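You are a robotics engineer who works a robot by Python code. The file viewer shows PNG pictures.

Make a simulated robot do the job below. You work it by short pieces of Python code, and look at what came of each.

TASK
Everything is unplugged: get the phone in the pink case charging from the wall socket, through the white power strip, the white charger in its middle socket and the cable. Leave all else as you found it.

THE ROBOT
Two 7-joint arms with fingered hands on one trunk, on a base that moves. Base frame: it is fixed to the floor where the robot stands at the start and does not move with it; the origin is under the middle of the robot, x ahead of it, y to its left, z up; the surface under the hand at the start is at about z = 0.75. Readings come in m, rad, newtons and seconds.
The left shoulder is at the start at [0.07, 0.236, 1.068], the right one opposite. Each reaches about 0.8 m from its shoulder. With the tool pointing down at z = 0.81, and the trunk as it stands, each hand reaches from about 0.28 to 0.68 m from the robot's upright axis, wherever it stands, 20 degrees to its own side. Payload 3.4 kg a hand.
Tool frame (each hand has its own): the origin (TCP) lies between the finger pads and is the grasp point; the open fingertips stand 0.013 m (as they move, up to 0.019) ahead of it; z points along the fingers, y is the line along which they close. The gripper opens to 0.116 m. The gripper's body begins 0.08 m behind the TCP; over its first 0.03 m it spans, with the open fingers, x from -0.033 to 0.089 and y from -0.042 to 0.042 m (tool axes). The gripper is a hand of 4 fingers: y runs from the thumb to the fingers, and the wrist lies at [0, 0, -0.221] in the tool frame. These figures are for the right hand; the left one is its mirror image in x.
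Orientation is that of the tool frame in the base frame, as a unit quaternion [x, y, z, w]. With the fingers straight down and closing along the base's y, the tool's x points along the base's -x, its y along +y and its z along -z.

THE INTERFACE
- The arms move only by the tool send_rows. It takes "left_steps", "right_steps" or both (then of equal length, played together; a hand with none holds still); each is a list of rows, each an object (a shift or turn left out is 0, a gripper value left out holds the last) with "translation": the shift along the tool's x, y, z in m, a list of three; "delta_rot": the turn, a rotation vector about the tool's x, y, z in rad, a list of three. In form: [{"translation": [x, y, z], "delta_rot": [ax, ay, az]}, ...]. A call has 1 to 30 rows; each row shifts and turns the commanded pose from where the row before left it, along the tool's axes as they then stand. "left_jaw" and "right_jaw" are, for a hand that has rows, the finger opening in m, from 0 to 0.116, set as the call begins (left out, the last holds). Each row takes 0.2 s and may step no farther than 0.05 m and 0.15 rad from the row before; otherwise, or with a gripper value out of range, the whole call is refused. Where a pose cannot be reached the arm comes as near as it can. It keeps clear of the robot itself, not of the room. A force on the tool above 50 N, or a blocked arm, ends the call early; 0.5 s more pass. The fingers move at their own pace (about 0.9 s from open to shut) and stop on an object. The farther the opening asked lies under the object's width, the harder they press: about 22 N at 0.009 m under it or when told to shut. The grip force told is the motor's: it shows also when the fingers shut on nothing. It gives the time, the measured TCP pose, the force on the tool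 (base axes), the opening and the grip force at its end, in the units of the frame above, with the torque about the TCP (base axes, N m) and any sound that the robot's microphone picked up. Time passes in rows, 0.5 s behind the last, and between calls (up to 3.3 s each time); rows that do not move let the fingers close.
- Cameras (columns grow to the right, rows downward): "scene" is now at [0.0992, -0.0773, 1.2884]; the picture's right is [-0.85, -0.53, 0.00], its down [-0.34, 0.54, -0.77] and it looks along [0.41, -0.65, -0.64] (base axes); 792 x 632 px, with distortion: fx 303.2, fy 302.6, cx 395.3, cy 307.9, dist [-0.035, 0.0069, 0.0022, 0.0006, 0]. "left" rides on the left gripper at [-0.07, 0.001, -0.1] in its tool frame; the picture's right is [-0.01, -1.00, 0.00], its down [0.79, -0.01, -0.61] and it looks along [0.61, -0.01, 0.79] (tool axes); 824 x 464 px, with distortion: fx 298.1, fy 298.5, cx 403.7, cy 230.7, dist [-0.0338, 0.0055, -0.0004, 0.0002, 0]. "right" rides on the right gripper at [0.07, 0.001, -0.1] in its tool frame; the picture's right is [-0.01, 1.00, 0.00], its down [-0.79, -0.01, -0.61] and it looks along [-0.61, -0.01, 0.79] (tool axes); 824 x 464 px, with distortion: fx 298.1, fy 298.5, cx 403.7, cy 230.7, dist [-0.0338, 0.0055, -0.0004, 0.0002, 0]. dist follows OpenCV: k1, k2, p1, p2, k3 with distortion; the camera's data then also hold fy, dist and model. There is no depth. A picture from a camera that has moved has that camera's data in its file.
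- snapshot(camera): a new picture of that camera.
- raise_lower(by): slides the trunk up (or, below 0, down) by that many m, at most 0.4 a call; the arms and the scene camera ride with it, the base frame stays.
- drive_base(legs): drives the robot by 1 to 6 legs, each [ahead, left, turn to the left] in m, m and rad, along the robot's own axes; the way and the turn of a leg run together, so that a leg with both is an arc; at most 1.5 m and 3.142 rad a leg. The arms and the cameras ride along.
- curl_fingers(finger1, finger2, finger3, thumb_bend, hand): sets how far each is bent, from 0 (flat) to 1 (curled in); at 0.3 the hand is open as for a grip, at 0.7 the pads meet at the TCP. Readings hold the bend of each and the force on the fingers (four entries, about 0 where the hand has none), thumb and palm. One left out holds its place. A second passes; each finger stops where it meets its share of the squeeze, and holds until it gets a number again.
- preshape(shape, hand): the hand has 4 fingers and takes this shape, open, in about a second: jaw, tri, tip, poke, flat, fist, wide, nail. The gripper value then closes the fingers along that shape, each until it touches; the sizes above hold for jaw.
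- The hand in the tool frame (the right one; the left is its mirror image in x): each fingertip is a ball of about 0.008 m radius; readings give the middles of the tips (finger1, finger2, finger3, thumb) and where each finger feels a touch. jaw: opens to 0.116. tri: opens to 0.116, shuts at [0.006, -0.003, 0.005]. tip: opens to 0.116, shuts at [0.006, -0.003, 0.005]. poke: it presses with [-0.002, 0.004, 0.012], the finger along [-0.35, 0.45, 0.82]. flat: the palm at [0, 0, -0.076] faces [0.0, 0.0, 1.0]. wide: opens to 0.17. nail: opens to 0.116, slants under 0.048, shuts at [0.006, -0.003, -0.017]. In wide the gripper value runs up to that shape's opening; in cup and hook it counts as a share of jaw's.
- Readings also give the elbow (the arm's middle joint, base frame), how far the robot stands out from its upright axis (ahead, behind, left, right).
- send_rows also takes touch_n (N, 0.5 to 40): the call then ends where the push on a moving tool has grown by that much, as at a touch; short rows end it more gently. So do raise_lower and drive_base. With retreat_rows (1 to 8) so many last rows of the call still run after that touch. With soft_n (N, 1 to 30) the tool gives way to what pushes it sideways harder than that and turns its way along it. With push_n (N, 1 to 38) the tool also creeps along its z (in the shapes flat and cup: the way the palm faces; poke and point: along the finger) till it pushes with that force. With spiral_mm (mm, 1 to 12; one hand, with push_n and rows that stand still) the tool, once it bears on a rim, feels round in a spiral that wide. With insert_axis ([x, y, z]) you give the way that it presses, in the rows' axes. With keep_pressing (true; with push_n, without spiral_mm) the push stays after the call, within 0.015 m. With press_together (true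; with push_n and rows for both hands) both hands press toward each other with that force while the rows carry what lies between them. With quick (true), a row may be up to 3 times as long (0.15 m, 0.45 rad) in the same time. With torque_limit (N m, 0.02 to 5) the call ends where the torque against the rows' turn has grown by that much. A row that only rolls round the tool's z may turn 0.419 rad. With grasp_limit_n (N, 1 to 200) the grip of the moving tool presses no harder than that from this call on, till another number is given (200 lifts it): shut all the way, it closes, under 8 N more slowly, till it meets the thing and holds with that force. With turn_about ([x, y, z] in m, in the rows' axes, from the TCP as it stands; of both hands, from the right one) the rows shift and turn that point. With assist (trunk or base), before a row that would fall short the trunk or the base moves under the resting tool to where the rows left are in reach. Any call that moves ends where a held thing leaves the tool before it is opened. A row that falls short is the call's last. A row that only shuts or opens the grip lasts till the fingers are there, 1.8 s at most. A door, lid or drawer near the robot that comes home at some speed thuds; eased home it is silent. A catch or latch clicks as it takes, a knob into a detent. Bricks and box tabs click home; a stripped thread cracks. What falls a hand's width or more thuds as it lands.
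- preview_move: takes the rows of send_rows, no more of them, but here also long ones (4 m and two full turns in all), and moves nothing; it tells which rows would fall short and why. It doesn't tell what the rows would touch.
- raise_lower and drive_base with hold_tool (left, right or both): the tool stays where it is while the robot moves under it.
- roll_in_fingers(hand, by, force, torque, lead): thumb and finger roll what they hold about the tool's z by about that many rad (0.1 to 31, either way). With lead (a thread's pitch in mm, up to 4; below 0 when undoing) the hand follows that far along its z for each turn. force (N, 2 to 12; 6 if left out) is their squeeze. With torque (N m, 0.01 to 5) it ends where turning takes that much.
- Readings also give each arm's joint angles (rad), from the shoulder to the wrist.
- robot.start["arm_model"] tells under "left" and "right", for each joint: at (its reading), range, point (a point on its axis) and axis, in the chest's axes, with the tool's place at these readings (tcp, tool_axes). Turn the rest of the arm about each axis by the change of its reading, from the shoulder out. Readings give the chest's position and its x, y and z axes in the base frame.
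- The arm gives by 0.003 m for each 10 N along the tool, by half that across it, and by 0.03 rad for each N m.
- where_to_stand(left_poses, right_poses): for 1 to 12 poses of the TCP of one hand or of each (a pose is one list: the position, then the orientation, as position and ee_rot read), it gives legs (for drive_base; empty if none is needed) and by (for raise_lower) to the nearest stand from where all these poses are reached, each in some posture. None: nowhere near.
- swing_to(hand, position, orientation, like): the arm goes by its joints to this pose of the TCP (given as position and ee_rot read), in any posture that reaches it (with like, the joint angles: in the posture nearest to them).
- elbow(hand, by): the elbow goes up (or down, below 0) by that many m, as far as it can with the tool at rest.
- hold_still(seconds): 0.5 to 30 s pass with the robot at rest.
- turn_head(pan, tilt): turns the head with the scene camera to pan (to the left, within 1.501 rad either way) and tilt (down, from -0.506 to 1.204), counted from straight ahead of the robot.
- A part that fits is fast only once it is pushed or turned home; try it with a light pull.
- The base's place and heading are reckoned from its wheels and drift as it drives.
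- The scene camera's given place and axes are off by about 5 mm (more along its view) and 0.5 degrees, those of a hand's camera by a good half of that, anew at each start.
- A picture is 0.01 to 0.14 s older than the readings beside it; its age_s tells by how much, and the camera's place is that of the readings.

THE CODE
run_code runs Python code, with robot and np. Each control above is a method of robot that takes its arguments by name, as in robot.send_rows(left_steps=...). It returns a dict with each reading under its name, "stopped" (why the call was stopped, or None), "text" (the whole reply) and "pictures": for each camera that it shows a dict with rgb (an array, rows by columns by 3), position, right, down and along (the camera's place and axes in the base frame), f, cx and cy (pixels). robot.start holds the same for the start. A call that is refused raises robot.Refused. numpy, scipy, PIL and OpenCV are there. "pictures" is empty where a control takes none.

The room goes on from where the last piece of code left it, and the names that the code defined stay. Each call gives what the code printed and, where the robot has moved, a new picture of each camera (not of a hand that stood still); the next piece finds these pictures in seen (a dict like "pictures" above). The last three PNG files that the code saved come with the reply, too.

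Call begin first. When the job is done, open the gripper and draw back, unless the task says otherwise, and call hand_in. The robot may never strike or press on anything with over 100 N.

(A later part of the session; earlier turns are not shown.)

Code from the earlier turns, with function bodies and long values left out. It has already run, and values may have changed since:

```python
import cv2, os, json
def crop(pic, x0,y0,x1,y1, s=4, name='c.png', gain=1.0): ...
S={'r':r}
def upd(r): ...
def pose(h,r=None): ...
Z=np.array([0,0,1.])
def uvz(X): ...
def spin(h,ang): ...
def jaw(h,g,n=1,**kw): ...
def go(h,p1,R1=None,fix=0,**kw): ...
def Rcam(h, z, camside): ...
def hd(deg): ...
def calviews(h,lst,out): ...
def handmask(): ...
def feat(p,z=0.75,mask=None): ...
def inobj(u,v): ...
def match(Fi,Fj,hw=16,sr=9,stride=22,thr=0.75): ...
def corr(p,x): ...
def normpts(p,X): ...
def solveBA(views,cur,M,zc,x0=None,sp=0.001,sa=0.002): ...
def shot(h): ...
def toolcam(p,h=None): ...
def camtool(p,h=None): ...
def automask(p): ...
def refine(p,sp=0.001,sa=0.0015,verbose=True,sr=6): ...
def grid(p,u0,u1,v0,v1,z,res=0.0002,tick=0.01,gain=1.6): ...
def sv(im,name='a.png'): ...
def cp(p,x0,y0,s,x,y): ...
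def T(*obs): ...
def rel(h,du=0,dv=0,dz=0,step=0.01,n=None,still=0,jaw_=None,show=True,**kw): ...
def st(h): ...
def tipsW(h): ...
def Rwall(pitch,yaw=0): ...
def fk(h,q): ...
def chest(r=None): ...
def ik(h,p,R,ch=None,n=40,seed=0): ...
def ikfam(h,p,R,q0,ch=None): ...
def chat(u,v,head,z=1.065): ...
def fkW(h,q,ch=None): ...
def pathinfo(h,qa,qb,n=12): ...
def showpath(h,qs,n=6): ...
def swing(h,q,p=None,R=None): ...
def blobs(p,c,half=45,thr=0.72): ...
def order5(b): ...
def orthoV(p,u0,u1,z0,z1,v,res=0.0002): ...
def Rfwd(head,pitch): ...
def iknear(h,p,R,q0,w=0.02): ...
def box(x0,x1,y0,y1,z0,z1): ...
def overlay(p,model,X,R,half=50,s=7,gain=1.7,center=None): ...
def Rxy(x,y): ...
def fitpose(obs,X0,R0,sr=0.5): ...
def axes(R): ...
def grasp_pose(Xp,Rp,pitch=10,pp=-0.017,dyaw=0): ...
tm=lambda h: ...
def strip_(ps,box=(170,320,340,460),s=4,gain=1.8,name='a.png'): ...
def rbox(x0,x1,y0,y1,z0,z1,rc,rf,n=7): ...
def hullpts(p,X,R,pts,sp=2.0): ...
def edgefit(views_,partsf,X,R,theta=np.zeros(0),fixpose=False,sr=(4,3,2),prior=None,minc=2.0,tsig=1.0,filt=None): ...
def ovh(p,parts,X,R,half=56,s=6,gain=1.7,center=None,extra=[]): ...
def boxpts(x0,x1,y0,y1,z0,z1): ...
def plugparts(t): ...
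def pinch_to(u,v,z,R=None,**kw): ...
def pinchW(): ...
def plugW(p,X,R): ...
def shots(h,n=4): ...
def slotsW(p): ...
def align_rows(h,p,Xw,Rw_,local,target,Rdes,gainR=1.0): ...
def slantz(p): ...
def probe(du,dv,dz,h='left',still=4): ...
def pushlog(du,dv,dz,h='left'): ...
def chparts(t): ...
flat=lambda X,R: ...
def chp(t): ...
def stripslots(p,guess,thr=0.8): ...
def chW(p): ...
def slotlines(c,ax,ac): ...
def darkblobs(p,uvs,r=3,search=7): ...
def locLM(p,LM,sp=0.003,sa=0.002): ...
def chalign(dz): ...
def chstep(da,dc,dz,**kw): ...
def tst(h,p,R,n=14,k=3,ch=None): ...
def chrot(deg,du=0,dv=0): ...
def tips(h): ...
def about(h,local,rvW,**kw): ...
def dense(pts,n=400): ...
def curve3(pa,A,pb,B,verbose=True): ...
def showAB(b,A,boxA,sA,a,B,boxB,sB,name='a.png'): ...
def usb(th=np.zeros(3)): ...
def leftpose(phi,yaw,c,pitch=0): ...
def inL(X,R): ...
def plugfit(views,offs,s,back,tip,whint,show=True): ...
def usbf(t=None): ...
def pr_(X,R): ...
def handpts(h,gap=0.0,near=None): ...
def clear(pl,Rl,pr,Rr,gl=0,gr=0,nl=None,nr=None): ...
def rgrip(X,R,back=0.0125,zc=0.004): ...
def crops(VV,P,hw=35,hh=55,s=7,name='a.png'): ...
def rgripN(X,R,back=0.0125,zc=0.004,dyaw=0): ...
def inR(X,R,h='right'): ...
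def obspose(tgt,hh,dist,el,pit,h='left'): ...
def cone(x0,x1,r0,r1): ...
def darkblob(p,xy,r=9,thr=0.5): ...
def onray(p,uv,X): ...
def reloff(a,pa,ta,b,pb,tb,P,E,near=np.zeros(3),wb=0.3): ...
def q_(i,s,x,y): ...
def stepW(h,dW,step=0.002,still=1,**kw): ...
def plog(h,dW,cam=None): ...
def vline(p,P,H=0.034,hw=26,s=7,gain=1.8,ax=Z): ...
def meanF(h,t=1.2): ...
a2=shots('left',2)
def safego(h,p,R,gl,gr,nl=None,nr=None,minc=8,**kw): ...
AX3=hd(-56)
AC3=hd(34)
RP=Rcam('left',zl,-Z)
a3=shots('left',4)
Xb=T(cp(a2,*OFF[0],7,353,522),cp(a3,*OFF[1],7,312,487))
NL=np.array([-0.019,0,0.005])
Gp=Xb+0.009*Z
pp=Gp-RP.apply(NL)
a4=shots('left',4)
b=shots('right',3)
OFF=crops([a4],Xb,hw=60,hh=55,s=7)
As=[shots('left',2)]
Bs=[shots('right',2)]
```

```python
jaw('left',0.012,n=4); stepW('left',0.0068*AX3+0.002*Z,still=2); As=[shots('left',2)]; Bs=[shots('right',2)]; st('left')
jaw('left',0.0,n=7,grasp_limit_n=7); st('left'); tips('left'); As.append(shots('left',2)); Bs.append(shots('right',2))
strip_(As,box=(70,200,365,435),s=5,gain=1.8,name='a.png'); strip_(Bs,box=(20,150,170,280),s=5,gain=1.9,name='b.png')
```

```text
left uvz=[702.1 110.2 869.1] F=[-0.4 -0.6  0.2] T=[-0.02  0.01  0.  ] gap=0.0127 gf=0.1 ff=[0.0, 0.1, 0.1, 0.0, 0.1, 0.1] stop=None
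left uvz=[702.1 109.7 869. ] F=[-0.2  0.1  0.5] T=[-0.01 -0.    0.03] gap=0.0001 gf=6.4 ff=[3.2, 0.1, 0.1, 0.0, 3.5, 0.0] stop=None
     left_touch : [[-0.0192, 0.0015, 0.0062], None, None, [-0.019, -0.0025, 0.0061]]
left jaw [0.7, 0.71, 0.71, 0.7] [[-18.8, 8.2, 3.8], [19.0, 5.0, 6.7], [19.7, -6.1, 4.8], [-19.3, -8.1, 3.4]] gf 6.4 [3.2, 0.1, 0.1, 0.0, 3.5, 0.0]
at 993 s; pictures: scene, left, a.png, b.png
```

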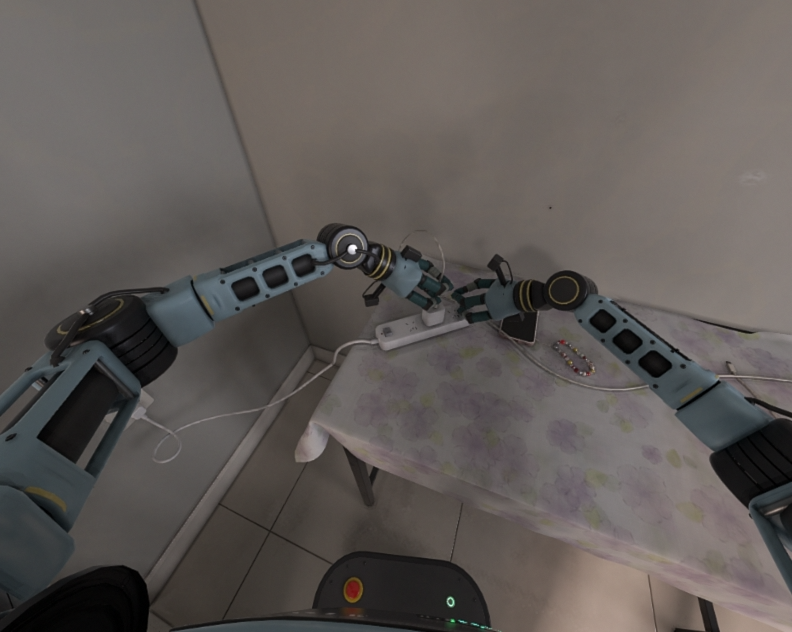

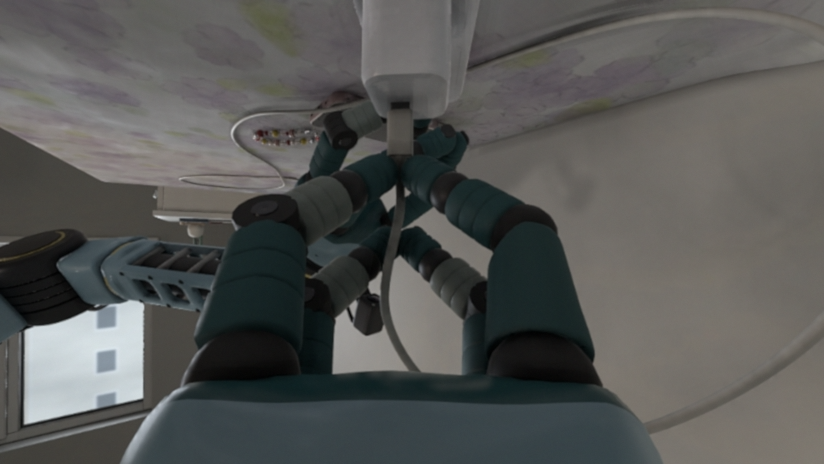

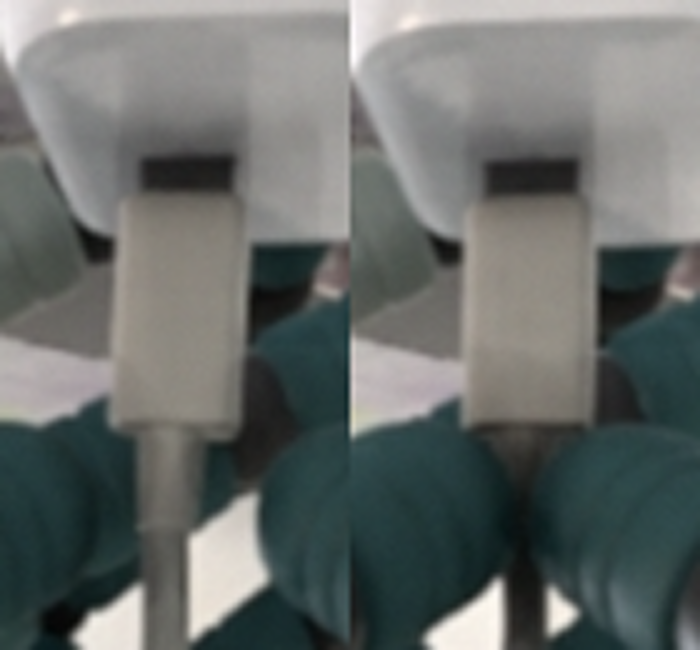

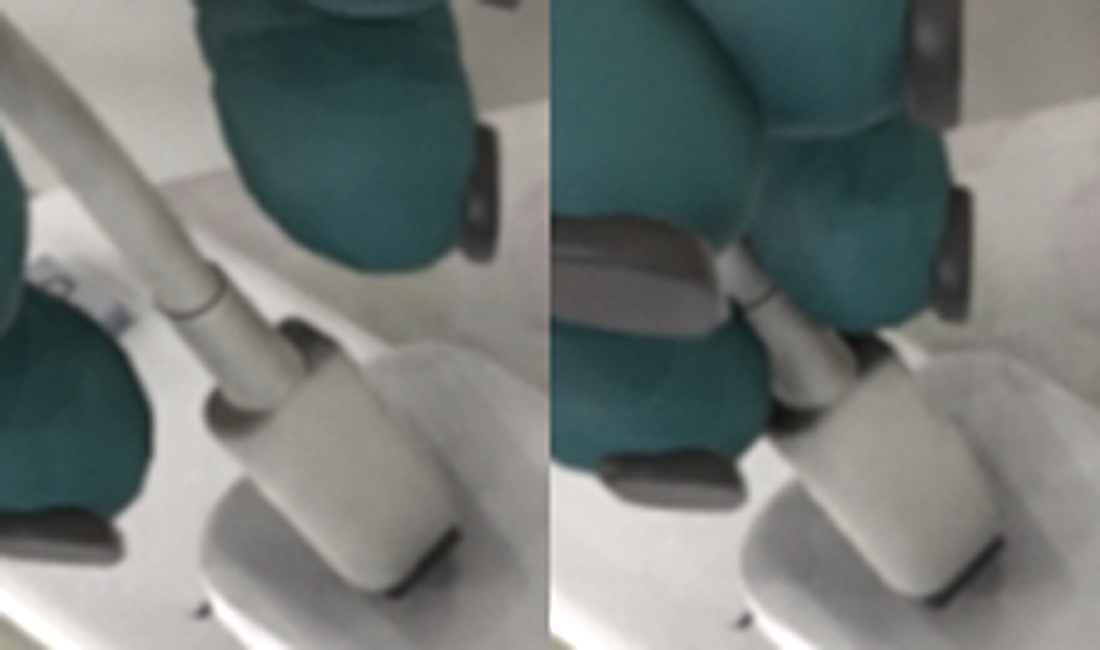

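```python
jaw('left',0.0,n=5,grasp_limit_n=22); st('left'); tips('left'); As=[shots('left',2)]; Bs=[shots('right',2)]
if S['r']['left_finger forces'][0]>5:
    for i in range(4):
        F=plog('left',-0.002*Z); As.append(shots('left',2)); Bs.append(shots('right',2))
        if 'heard' in S['r'] or np.linalg.norm(F[:2])>3: break
strip_(As,box=(70,200,370,430),s=5,gain=1.8,name='a.png'); strip_(Bs,box=(40,160,190,280),s=3.4,gain=1.9,name='b.png'); st('left')
```

```text
left uvz=[701.1 112.3 870.6] F=[-1.8  1.1  1.3] T=[ 0.07  0.05 -0.01] gap=0.0001 gf=4.9 ff=[0.0, 0.0, 0.0, 0.1, 0.0, 0.0] stop=None
left jaw [0.72, 0.71, 0.7, 0.74] [[-19.6, 4.7, 3.4], [19.0, 5.0, 6.7], [19.1, -6.3, 5.4], [-18.2, -3.5, 1.9]] gf 4.9 [0.0, 0.0, 0.0, 0.1, 0.0, 0.0]
left uvz=[701.1 112.3 870.6] F=[-1.8  1.1  1.3] T=[ 0.07  0.05 -0.01] gap=0.0001 gf=4.9 ff=[0.0, 0.0, 0.0, 0.1, 0.0, 0.0] stop=None
at 997 s; pictures: scene, a.png, b.png
```

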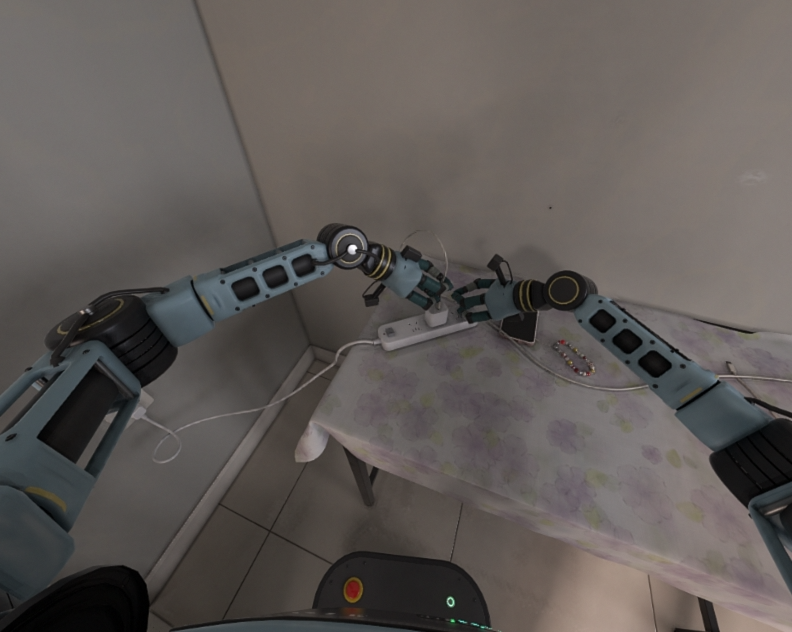

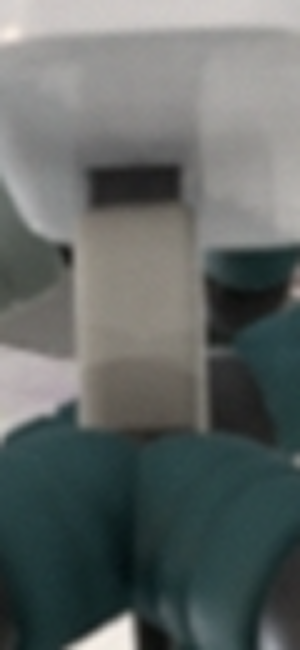

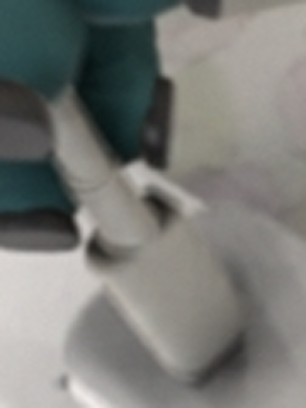

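```python
jaw('left',0.012,n=4)
for i in range(3):
    F=plog('right',-0.0015*Z)
    if F[2]>13: break
st('left'); a=shots('left',2)
stepW('left',0.0085*AX3+0.001*Z,still=2); As=[a,shots('left',2)]; Bs=[shots('right',2)]; st('left')
def touchoff(h,idx=(0,3),n=3):
    o=[]
    for k in range(n):
        r=upd(robot.hold_still(seconds=0.5)); t=r.get(h+'_touch'); ft=np.array(r[h+'_fingertips'])
        if t and all(t[i] is not None for i in idx): o.append(np.mean([np.array(t[i])-ft[i] for i in idx],0))
    if not o: print('no touch'); return None
    d=pose(h)[1].apply(np.mean(o,0)); print('touch off tool',np.round(np.mean(o,0)*1000,1),'along',round(d@AX3*1000,1),'z',round(d[2]*1000,1)); return d
jaw('left',0.0,n=8,grasp_limit_n=4); st('left'); tips('left'); d=touchoff('left'); As.append(shots('left',2)); Bs.append(shots('right',2))
strip_(As,box=(70,200,365,435),s=5,gain=1.8,name='a.png'); strip_(Bs,box=(40,170,180,300),s=5,gain=1.9,name='b.png')
```

```text
[ 0.   0.  -1.5] F [-0.4 -1.5  3.5] p [748.4  69.6 806.8] [0.0, 0.1, 0.0, 0.0, 0.0, 0.1] None 
[ 0.   0.  -1.5] F [-1.6 -2.2  6.2] p [748.6  69.6 806.7] [0.0, 0.0, 0.0, 0.1, 0.0, 0.0] None 
[ 0.   0.  -1.5] F [-1.9 -2.4  8.7] p [748.9  69.4 806.6] [0.0, 0.0, 0.1, 0.0, 0.0, 0.1] None 
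left uvz=[700.1 109.4 870. ] F=[-0.1  0.3  0. ] T=[0.04 0.02 0.02] gap=0.0115 gf=0.1 ff=[0.0, 0.0, 0.0, 0.1, 0.0, 0.0] stop=None
left uvz=[705.4 104.5 870.5] F=[-1.2  0.3  0. ] T=[0.01 0.05 0.  ] gap=0.0124 gf=0.0 ff=[0.7, 0.0, 0.0, 0.0, 0.0, 0.0] stop=None
     left_touch : [[-0.0197, 0.0084, 0.0063], None, None, None]
left uvz=[705.8 106.1 870.6] F=[-0.2  0.5  0.6] T=[ 0.04  0.02 -0.04] gap=0.0 gf=2.7 ff=[1.5, 0.1, 0.1, 0.1, 2.4, 0.0] stop=None
     left_touch : [[-0.019, 0.0086, 0.0065], None, None, [-0.0191, 0.0039, 0.0054]]
left jaw [0.65, 0.71, 0.7, 0.7] [[-19.3, 16.0, 5.3], [19.7, 5.2, 6.0], [19.0, -6.2, 6.0], [-18.9, -2.6, 5.2]] gf 2.7 [1.5, 0.1, 0.1, 0.1, 2.4, 0.0]
touch off tool [-0.5  0.   0.9] along 0.3 z -1.0
at 1008 s; pictures: scene, left, a.png, b.png
```

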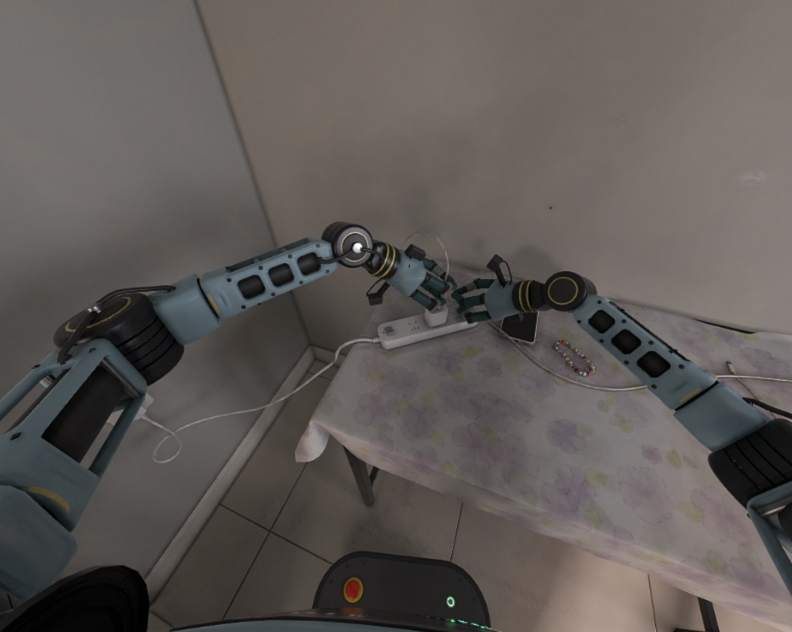

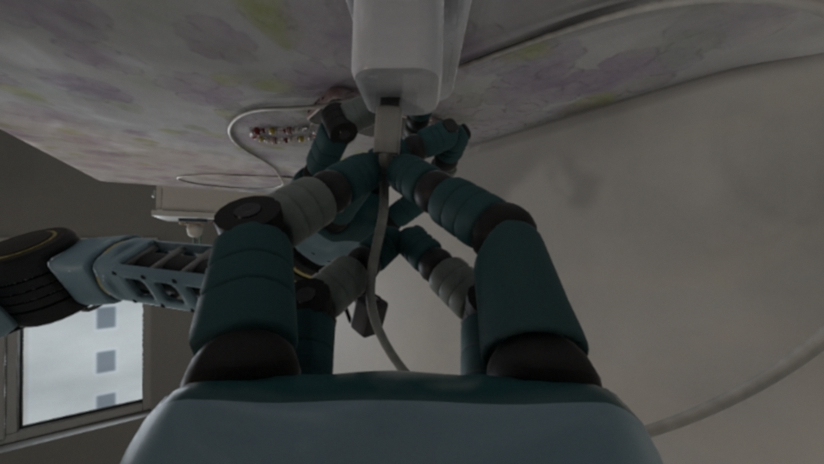

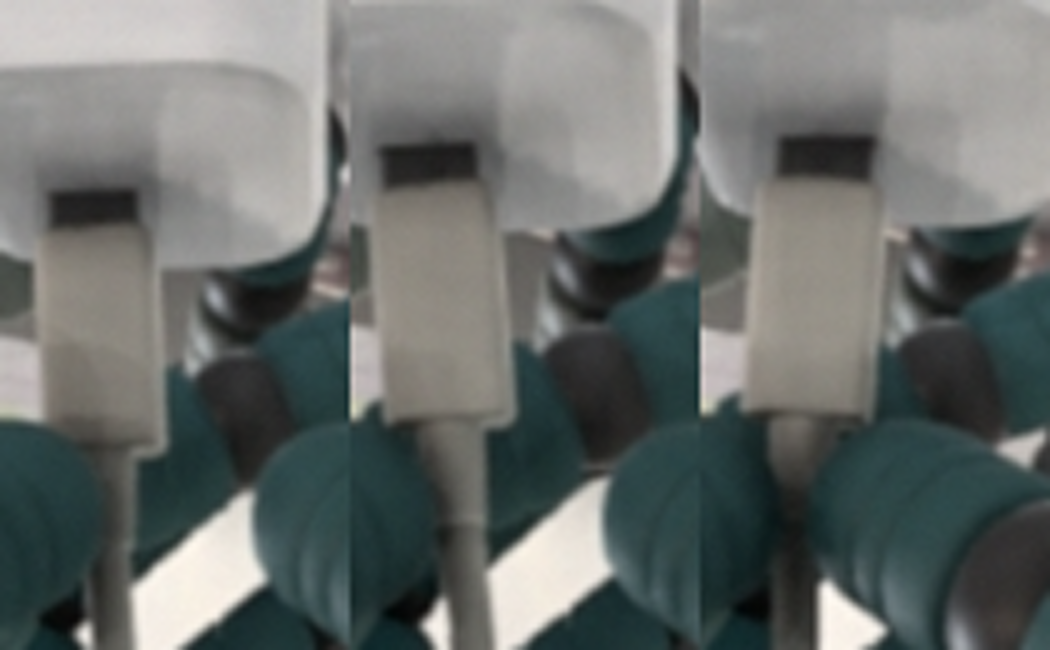

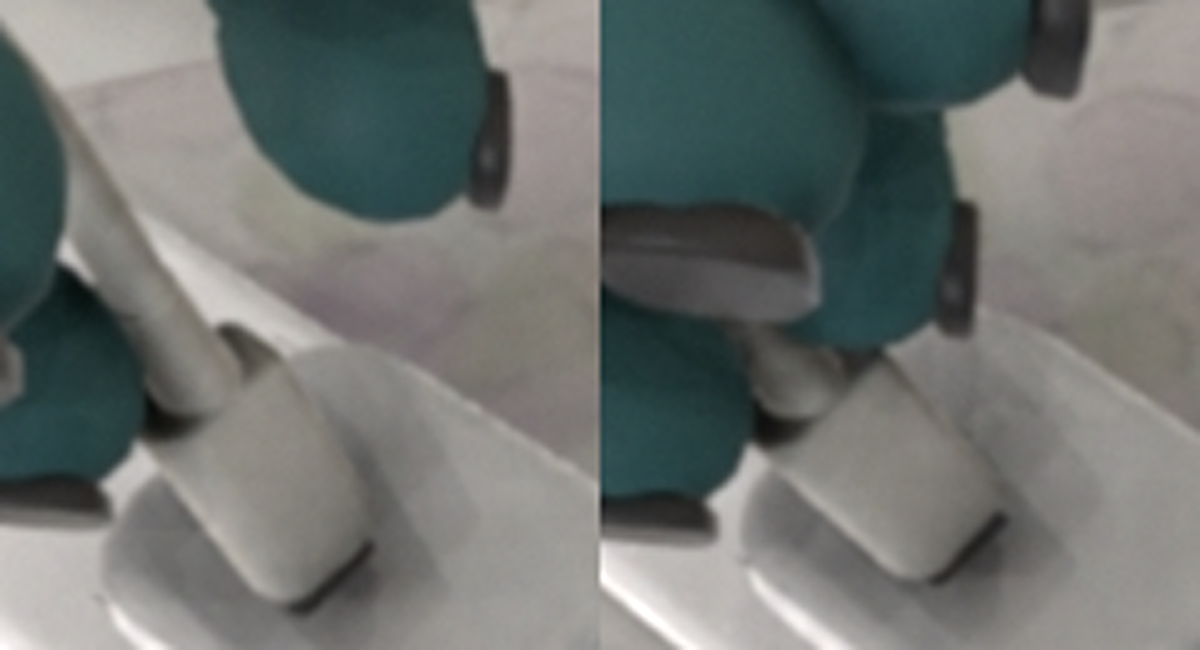

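```python
b=shots('right',3); sc=shot('scene'); st('right')
sv(np.clip(cv2.resize(b['rgb'][0:400,100:600],None,fx=2.4,fy=2.4,interpolation=cv2.INTER_CUBIC)*1.8,0,255).astype(np.uint8),'a.png'); crop(sc,330,240,530,380,6,'b.png',1.5)
```

```text
right uvz=[748.6  71.2 805.9] F=[1.7 0.9 8.5] T=[ 0.02 -0.05 -0.02] gap=0.0001 gf=22.4 ff=[0.0, 0.0, 0.0, 0.1, 0.0, 0.0] stop=None
at 1008 s; pictures: a.png, b.png
```

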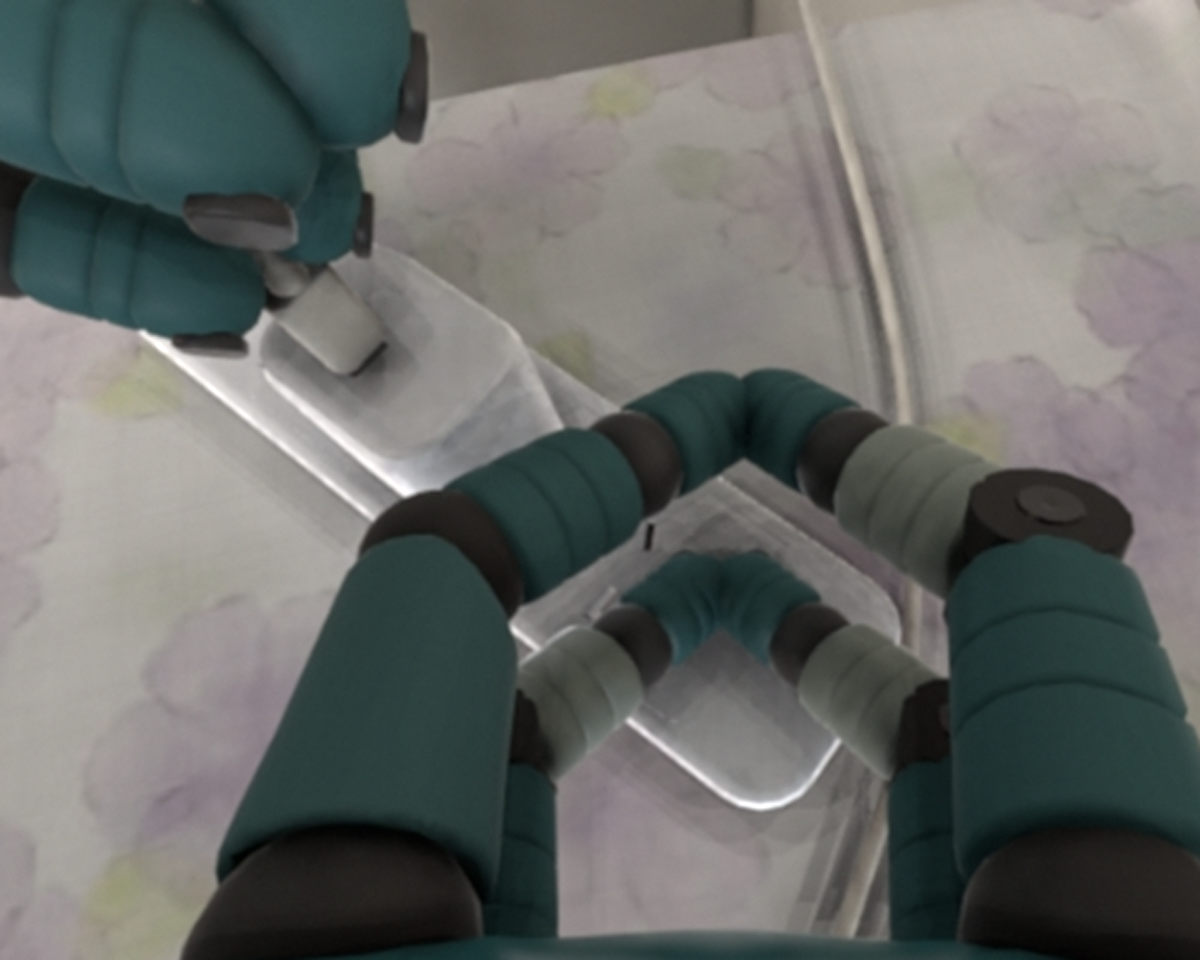

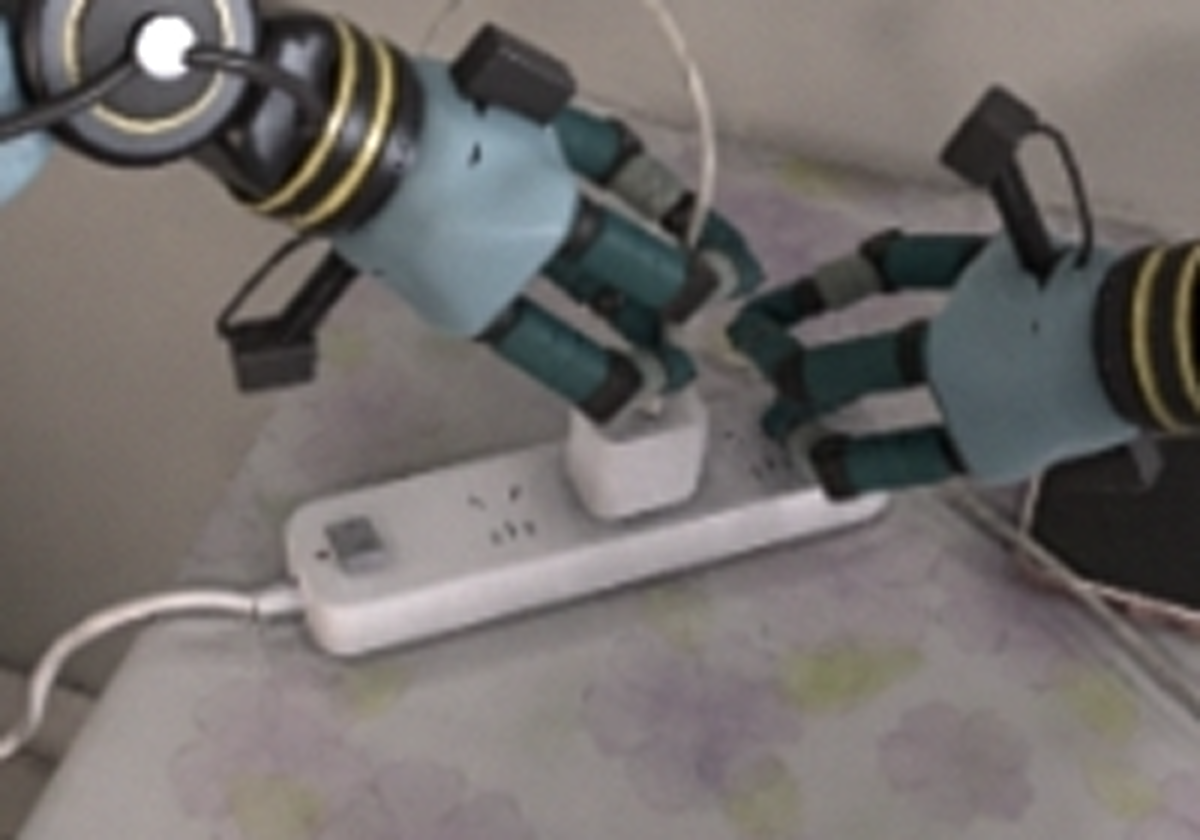

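```python
jaw('left',0.012,n=4); a=shots('left',2)
stepW('left',-0.0055*AC3,still=2); As=[a,shots('left',2)]; st('left')
jaw('left',0.0,n=8,grasp_limit_n=4); st('left'); tips('left'); d=touchoff('left'); As.append(shots('left',2))
strip_(As,box=(70,200,365,435),s=5,gain=1.8,name='a.png')
```

```text
left uvz=[702.3 101.4 870.4] F=[ 0.3 -0.1  0. ] T=[ 0.02 -0.01  0.02] gap=0.0111 gf=0.1 ff=[0.1, 0.0, 0.0, 0.1, 0.0, 0.0] stop=None
left uvz=[702.2 101.1 870.5] F=[-0.2 -0.2  0.3] T=[0.   0.02 0.  ] gap=0.0002 gf=2.6 ff=[2.8, 0.0, 0.0, 0.1, 2.6, 0.0] stop=None
     left_touch : [[-0.02, 0.0044, 0.0051], None, None, [-0.0199, -0.0008, 0.0054]]
left jaw [0.69, 0.71, 0.7, 0.7] [[-19.1, 9.8, 5.0], [19.0, 4.0, 6.1], [19.0, -7.4, 5.3], [-18.1, -7.6, 4.5]] gf 2.6 [2.8, 0.0, 0.0, 0.1, 2.6, 0.0]
touch off tool [-1.5  0.6  0.6] along -0.4 z -1.6
at 1014 s; pictures: scene, left, a.png
```

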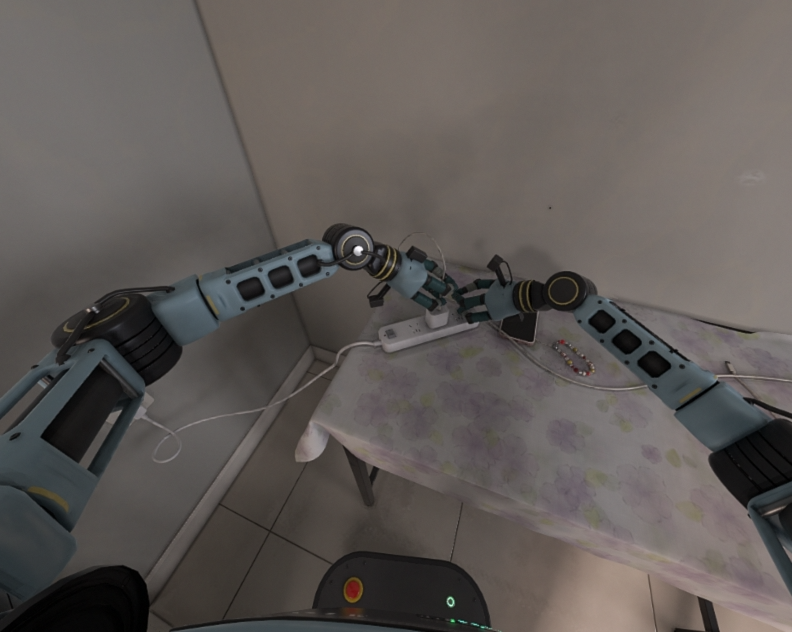

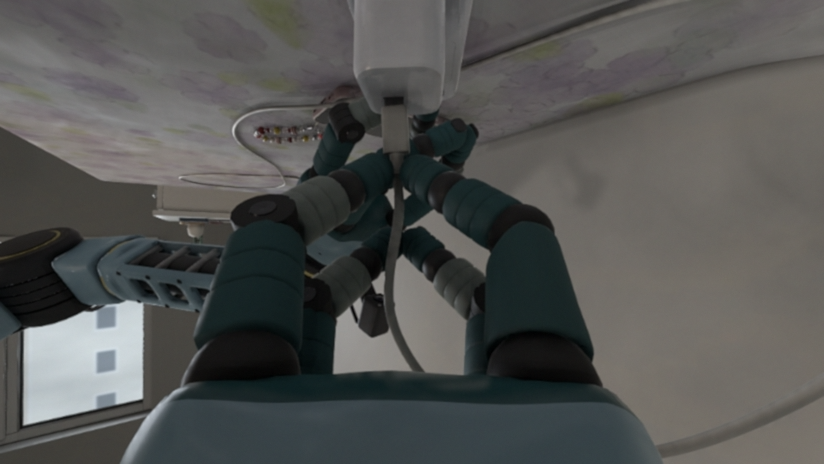

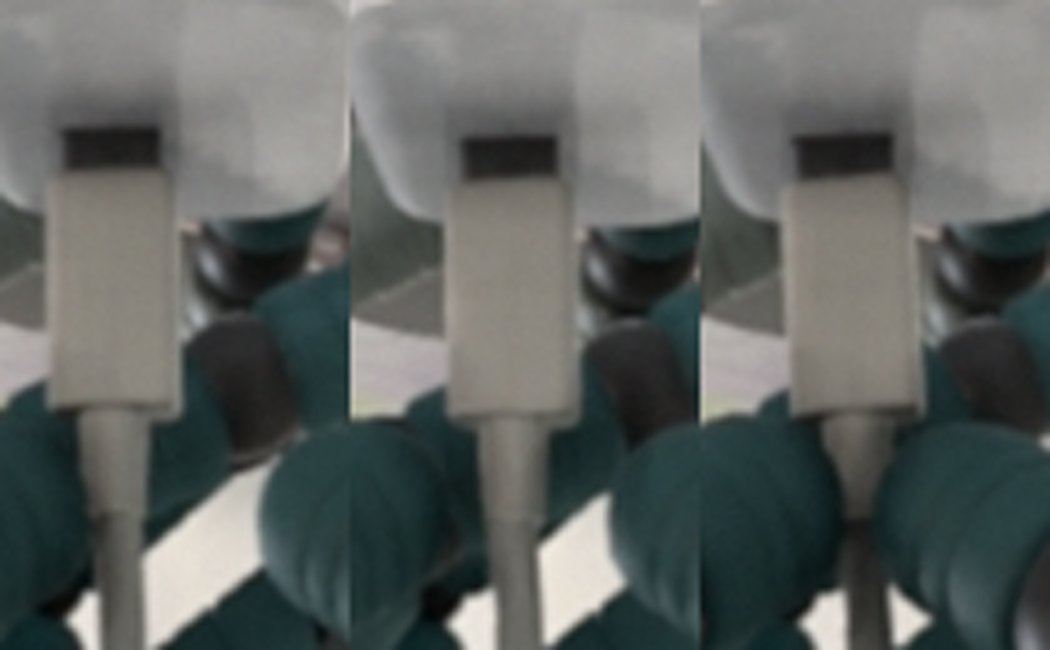

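```python
import inspect
print(st('left')); print(st('right'))
print(S['r']['text'][:3000])
```

```text
left uvz=[702.1 101.2 870.5] F=[-0.4 -0.3  0.4] T=[-0.03  0.02 -0.01] gap=0.0002 gf=4.0 ff=[3.3, 0.0, 0.0, 0.0, 2.6, 0.0] stop=None
     left_touch : [[-0.0198, 0.0043, 0.0052], None, None, [-0.0205, -0.0011, 0.0046]]
None
right uvz=[747.8  69.5 807.3] F=[-1.6 -1.9  8.3] T=[-0.06  0.04 -0.02] gap=0.0001 gf=22.0 ff=[0.0, 0.0, 0.0, 0.0, 0.0, 0.0] stop=None
None
time_s: 1014.4
left_position: [0.7042, -0.0852, 0.8705]
left_ee_rot: [0.731, -0.521, 0.358, 0.256]
left_force: [0.5, -0.2, 0.9]
left_mean force: [-0.5, -0.15, 0.38]
left_torque: [-0.02, 0.03, -0.01]
left_finger_gap: 0.0002
left_finger_force: 4.0
left_shape: jaw
left_bend: [0.69, 0.71, 0.7, 0.7]
left_finger forces: [3.3, 0.0, 0.0, 0.0, 2.6, 0.0]
left_fingertips: [[-0.0191, 0.0098, 0.005], [0.019, 0.004, 0.0061], [0.0189, -0.0062, 0.0051], [-0.0181, -0.0076, 0.0045]]
left_touch: [[-0.0198, 0.0043, 0.0052], -, -, [-0.0205, -0.0011, 0.0046]]
left_joint angles: [1.299, 0.501, -1.368, 1.452, -1.457, 0.752, 1.11]
left_elbow: [0.4389, 0.3052, 1.0026]
right_position: [0.7401, -0.1277, 0.8073]
right_ee_rot: [0.767, 0.441, 0.406, -0.23]
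right_force: [-1.1, -0.7, 8.0]
right_mean force: [-2.08, -1.4, 8.26]
right_torque: [-0.05, 0.06, -0.02]
right_finger_gap: 0.0001
right_finger_force: 22.0
right_shape: jaw
right_bend: [0.7, 0.72, 0.71, 0.7]
right_finger forces: [0.0, 0.0, 0.0, 0.0, 0.0, 0.0]
right_fingertips: [[0.019, 0.0075, 0.0052], [-0.0189, 0.0032, 0.0043], [-0.0195, -0.0057, 0.0036], [0.0186, -0.0023, 0.0037]]
right_joint angles: [0.88, 0.681, -0.951, 1.428, 1.602, -0.787, 0.859]
right_elbow: [0.375, -0.4244, 0.9322]
trunk travel left (down, up): [-0.572, 0.368]
robot x, y, heading: [0.1219, -0.0324, -0.014]
stands out: [0.656, 0.263, 0.413, 0.467]
chest position: [0.1247, -0.0348, 1.0655]
chest axes: [[1.0, -0.0079, -0.0016], [0.0079, 1.0, 0.0005], [0.0016, -0.0005, 1.0]]
head pan, tilt: [0.101, 0.799]
at 1014 s; pictures: none, as the robot has not moved
```

```python
A=shots('left',3); B=shots('right',3); C=shots('scene',2)
sv(np.clip(A['rgb']*1.5,0,255).astype(np.uint8),'a.png'); sv(np.clip(B['rgb']*1.5,0,255).astype(np.uint8),'b.png'); sv(np.clip(C['rgb']*1.2,0,255).astype(np.uint8),'c.png')
```

```text
at 1014 s; pictures: a.png, b.png, c.png
```

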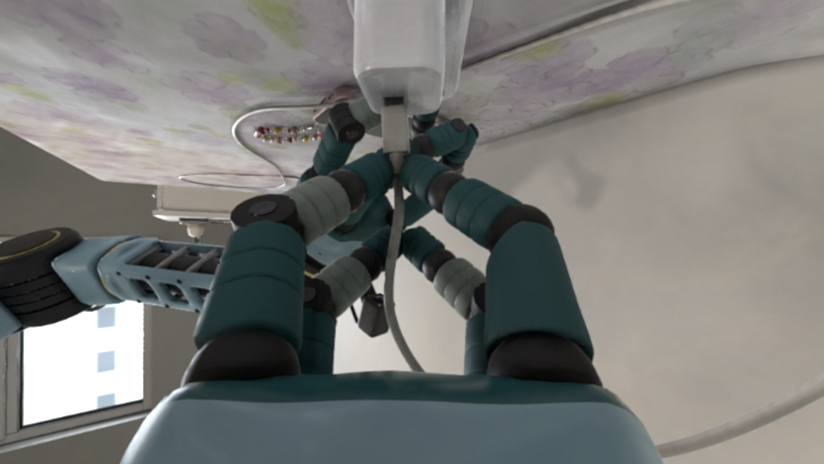

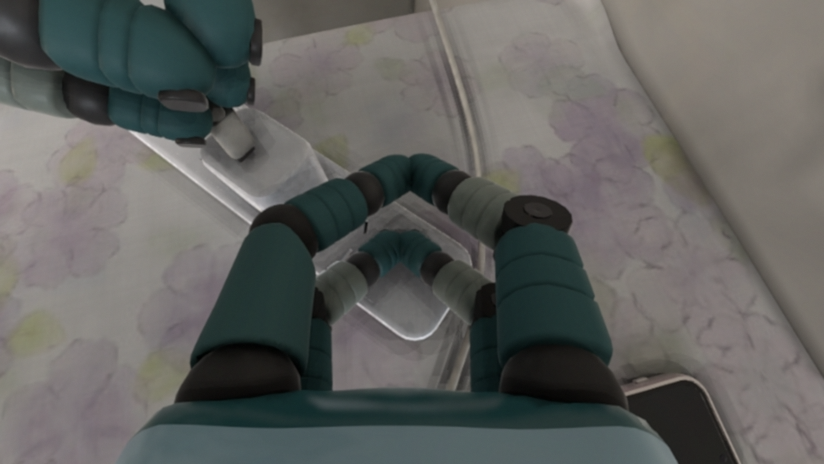

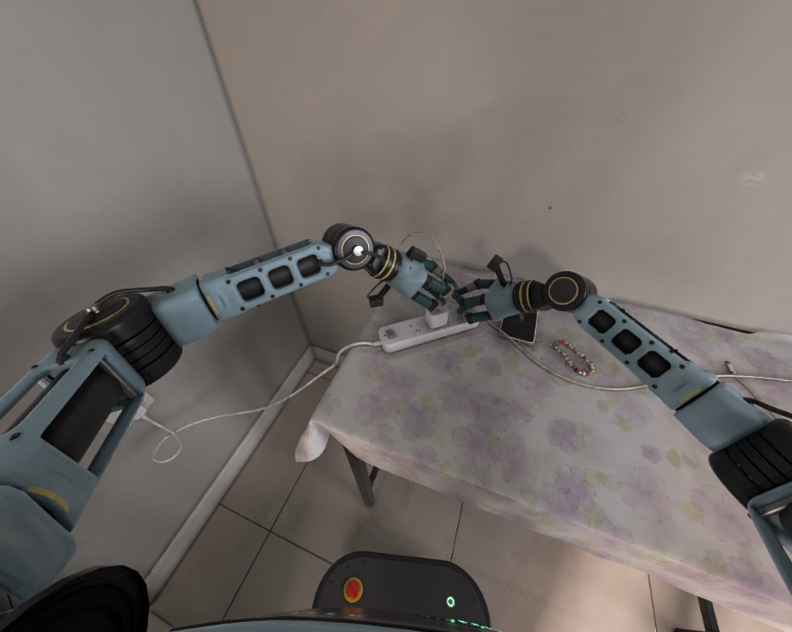

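```python
As=[A]
for lim in (8,13):
    r=jaw('left',0,3,grasp_limit_n=lim); st('left'); tips('left'); d=touchoff('left',n=2)
    As.append(shots('left',2))
strip_(As,box=(70,200,365,435),s=5)
```

```text
left uvz=[702.1 101.2 870.6] F=[-0.7 -0.5  0.4] T=[-0.01  0.02  0.03] gap=0.0002 gf=8.0 ff=[4.2, 0.1, 0.1, 0.0, 3.4, 0.0] stop=None
     left_touch : [[-0.0198, 0.0042, 0.0055], None, None, [-0.0194, -0.0018, 0.0051]]
left jaw [0.69, 0.71, 0.7, 0.7] [[-19.5, 8.6, 4.8], [19.0, 3.8, 5.0], [18.9, -6.2, 5.1], [-18.1, -7.6, 4.5]] gf 8.0 [4.2, 0.1, 0.1, 0.0, 3.4, 0.0]
touch off tool [-1.2  0.8  1. ] along 0.1 z -1.5
left uvz=[702.1 101.2 870.7] F=[-1.  -0.5  0.8] T=[0.01 0.04 0.  ] gap=0.0002 gf=13.1 ff=[5.2, 0.0, 0.1, 0.1, 3.8, 0.0] stop=None
     left_touch : [[-0.0195, 0.0034, 0.0052], None, None, [-0.0201, -0.0007, 0.0053]]
left jaw [0.69, 0.71, 0.71, 0.7] [[-19.5, 8.6, 4.8], [19.0, 3.8, 5.0], [18.9, -6.3, 4.8], [-18.1, -7.6, 4.5]] gf 13.1 [5.2, 0.0, 0.1, 0.1, 3.8, 0.0]
touch off tool [-1.4  1.   1. ] along -0.0 z -1.8
at 1018 s; pictures: scene, a.png
```

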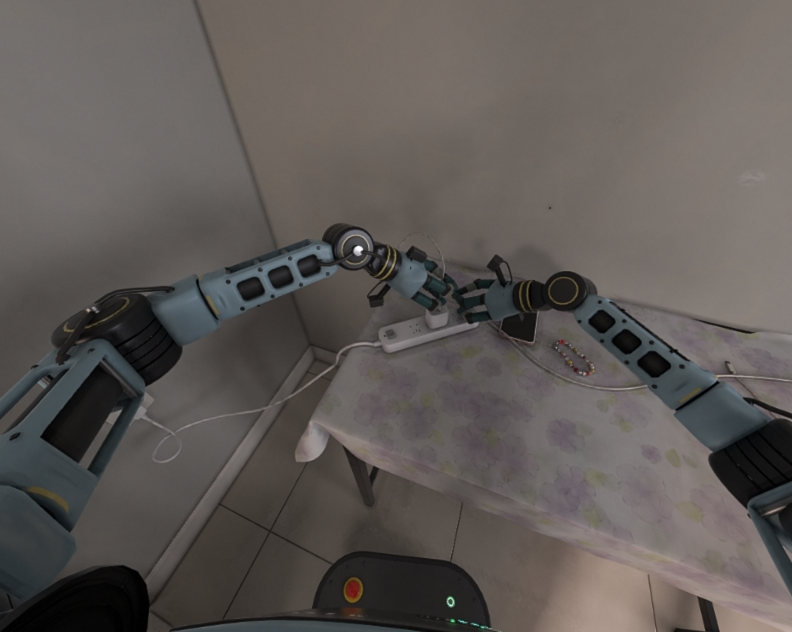

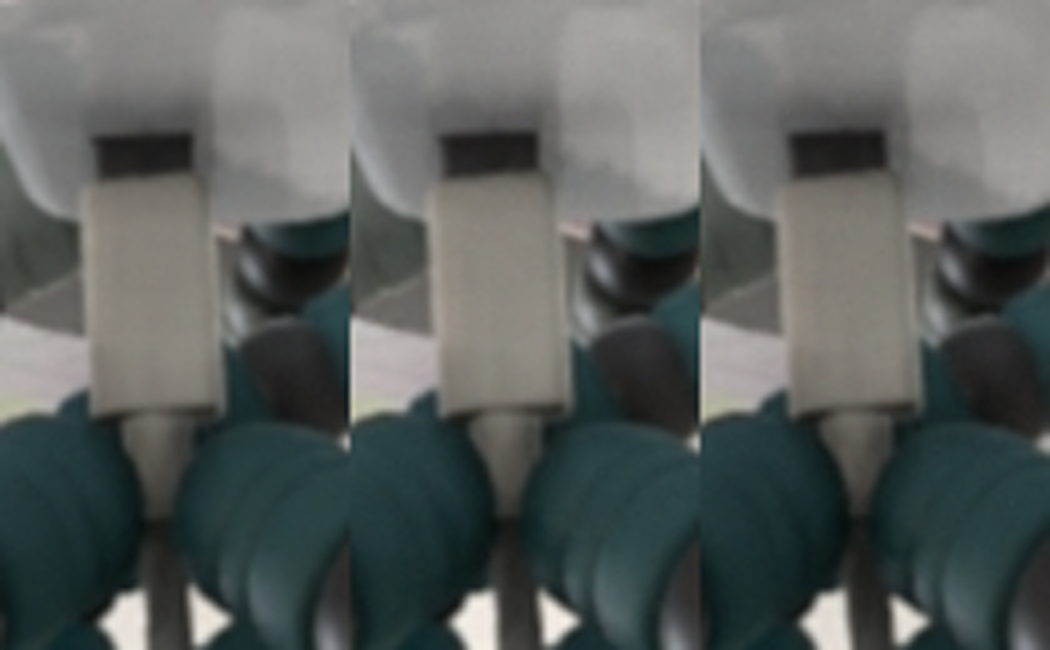

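```python
As=[]
r=jaw('left',0,3,grasp_limit_n=22); st('left'); tips('left'); d=touchoff('left',n=2)
As.append(shots('left',2))
for i in range(3):
    F=plog('left',-0.0015*Z); tips('left')
    if abs(F[:2]).max()>4: break
d=touchoff('left',n=2)
As.append(shots('left',2))
strip_(As,box=(70,200,365,435),s=5)
```

```text
left uvz=[700.4 100.3 871.3] F=[-1.  -0.6  1.2] T=[ 0.01 -0.02  0.03] gap=0.0002 gf=22.4 ff=[16.9, 0.0, 0.0, 0.1, 12.1, 0.0] stop=None
     left_touch : [[-0.0206, 0.0031, 0.0052], None, None, [-0.0209, -0.0009, 0.0036]]
left jaw [0.7, 0.72, 0.71, 0.72] [[-19.1, 8.2, 4.2], [19.0, 3.8, 5.0], [18.9, -6.3, 4.8], [-18.1, -4.7, 4.1]] gf 22.4 [16.9, 0.0, 0.0, 0.1, 12.1, 0.0]
touch off tool [-2.4 -0.8  0.3] along -1.2 z -2.1
[ 0.   0.  -1.5] F [1.2 0.4 4.3] p [700.9 101.7 871.5] [15.7, 0.0, 0.0, 0.0, 13.6, 0.0] None 
left jaw [0.71, 0.72, 0.71, 0.72] [[-18.7, 7.7, 3.5], [19.0, 3.8, 5.0], [18.9, -6.3, 4.8], [-18.1, -4.7, 4.1]] gf 21.8 [15.7, 0.0, 0.0, 0.0, 13.6, 0.0]
[ 0.   0.  -1.5] F [1.9 0.5 9.5] p [702.7 101.9 869.4] [16.1, 0.1, 0.0, 0.0, 15.8, 0.0] None 
left jaw [0.71, 0.72, 0.71, 0.72] [[-18.7, 7.7, 3.5], [19.0, 3.8, 5.0], [18.9, -6.3, 4.8], [-18.1, -4.7, 4.1]] gf 22.4 [16.1, 0.1, 0.0, 0.0, 15.8, 0.0]
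[ 0.   0.  -1.5] F [3.2 0.9 9.7] p [702.9 102.  870.2] [15.2, 0.0, 0.1, 0.0, 16.0, 0.0] None 
left jaw [0.71, 0.72, 0.71, 0.72] [[-18.7, 7.7, 3.5], [19.0, 3.8, 5.0], [18.9, -6.3, 4.8], [-18.1, -4.7, 4.1]] gf 22.1 [15.2, 0.0, 0.1, 0.0, 16.0, 0.0]
touch off tool [-2.9 -0.7 -0.9] along -2.5 z -1.7
at 1026 s; pictures: scene, a.png
```

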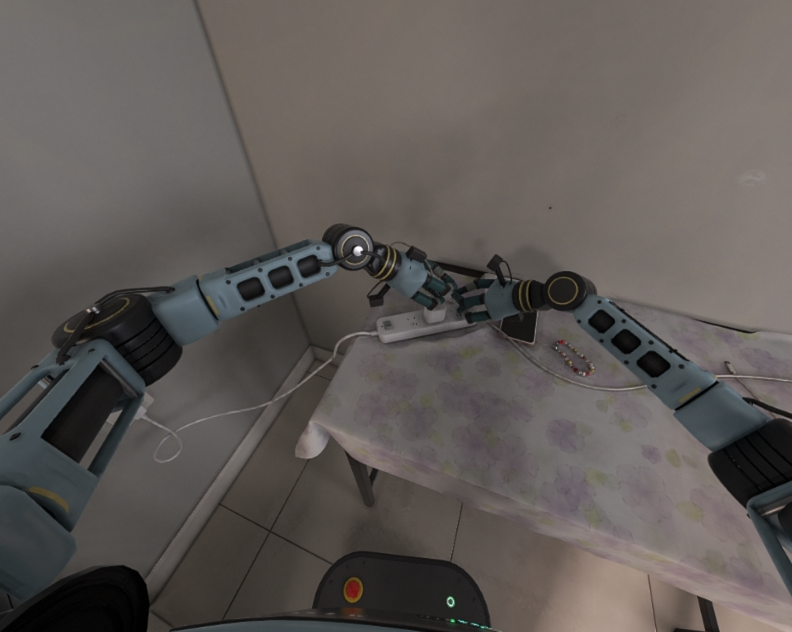

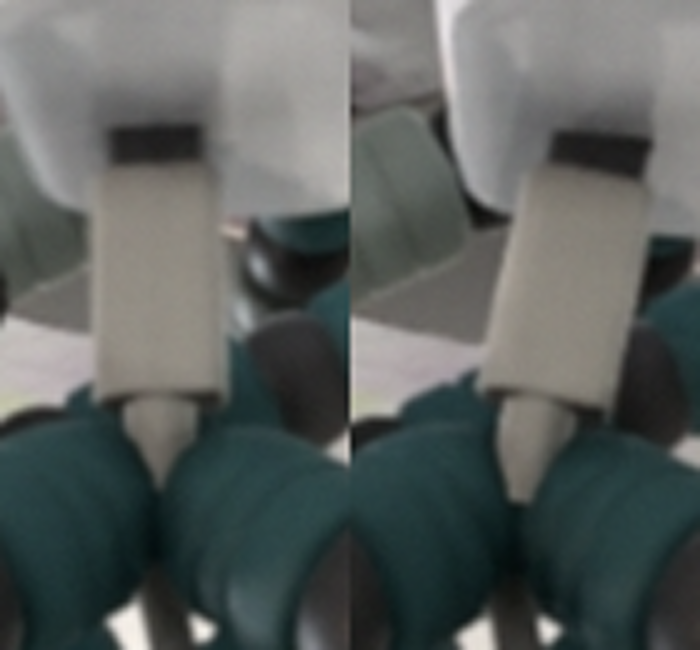

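```python
A=shots('left',3); B=shots('right',3); C=shots('scene',3)
sv(np.clip(A['rgb']*1.5,0,255).astype(np.uint8),'a.png'); sv(np.clip(B['rgb']*1.5,0,255).astype(np.uint8),'b.png'); crop(C,330,240,560,380,4,'c.png',1.3)
st('left'); st('right')
```

```text
left uvz=[703.2 102.  870.1] F=[4.5 0.4 9.8] T=[ 0.03 -0.11 -0.06] gap=0.0002 gf=21.4 ff=[12.6, 0.0, 0.0, 0.0, 16.5, 0.0] stop=None
     left_touch : [[-0.0214, 0.0012, 0.0034], None, None, [-0.0219, -0.0018, 0.0022]]
right uvz=[748.4  70.1 807.5] F=[1.7 0.3 8.3] T=[ 0.01 -0.04  0.04] gap=0.0001 gf=22.0 ff=[0.0, 0.0, 0.0, 0.0, 0.0, 0.0] stop=None
at 1032 s; pictures: a.png, b.png, c.png
```

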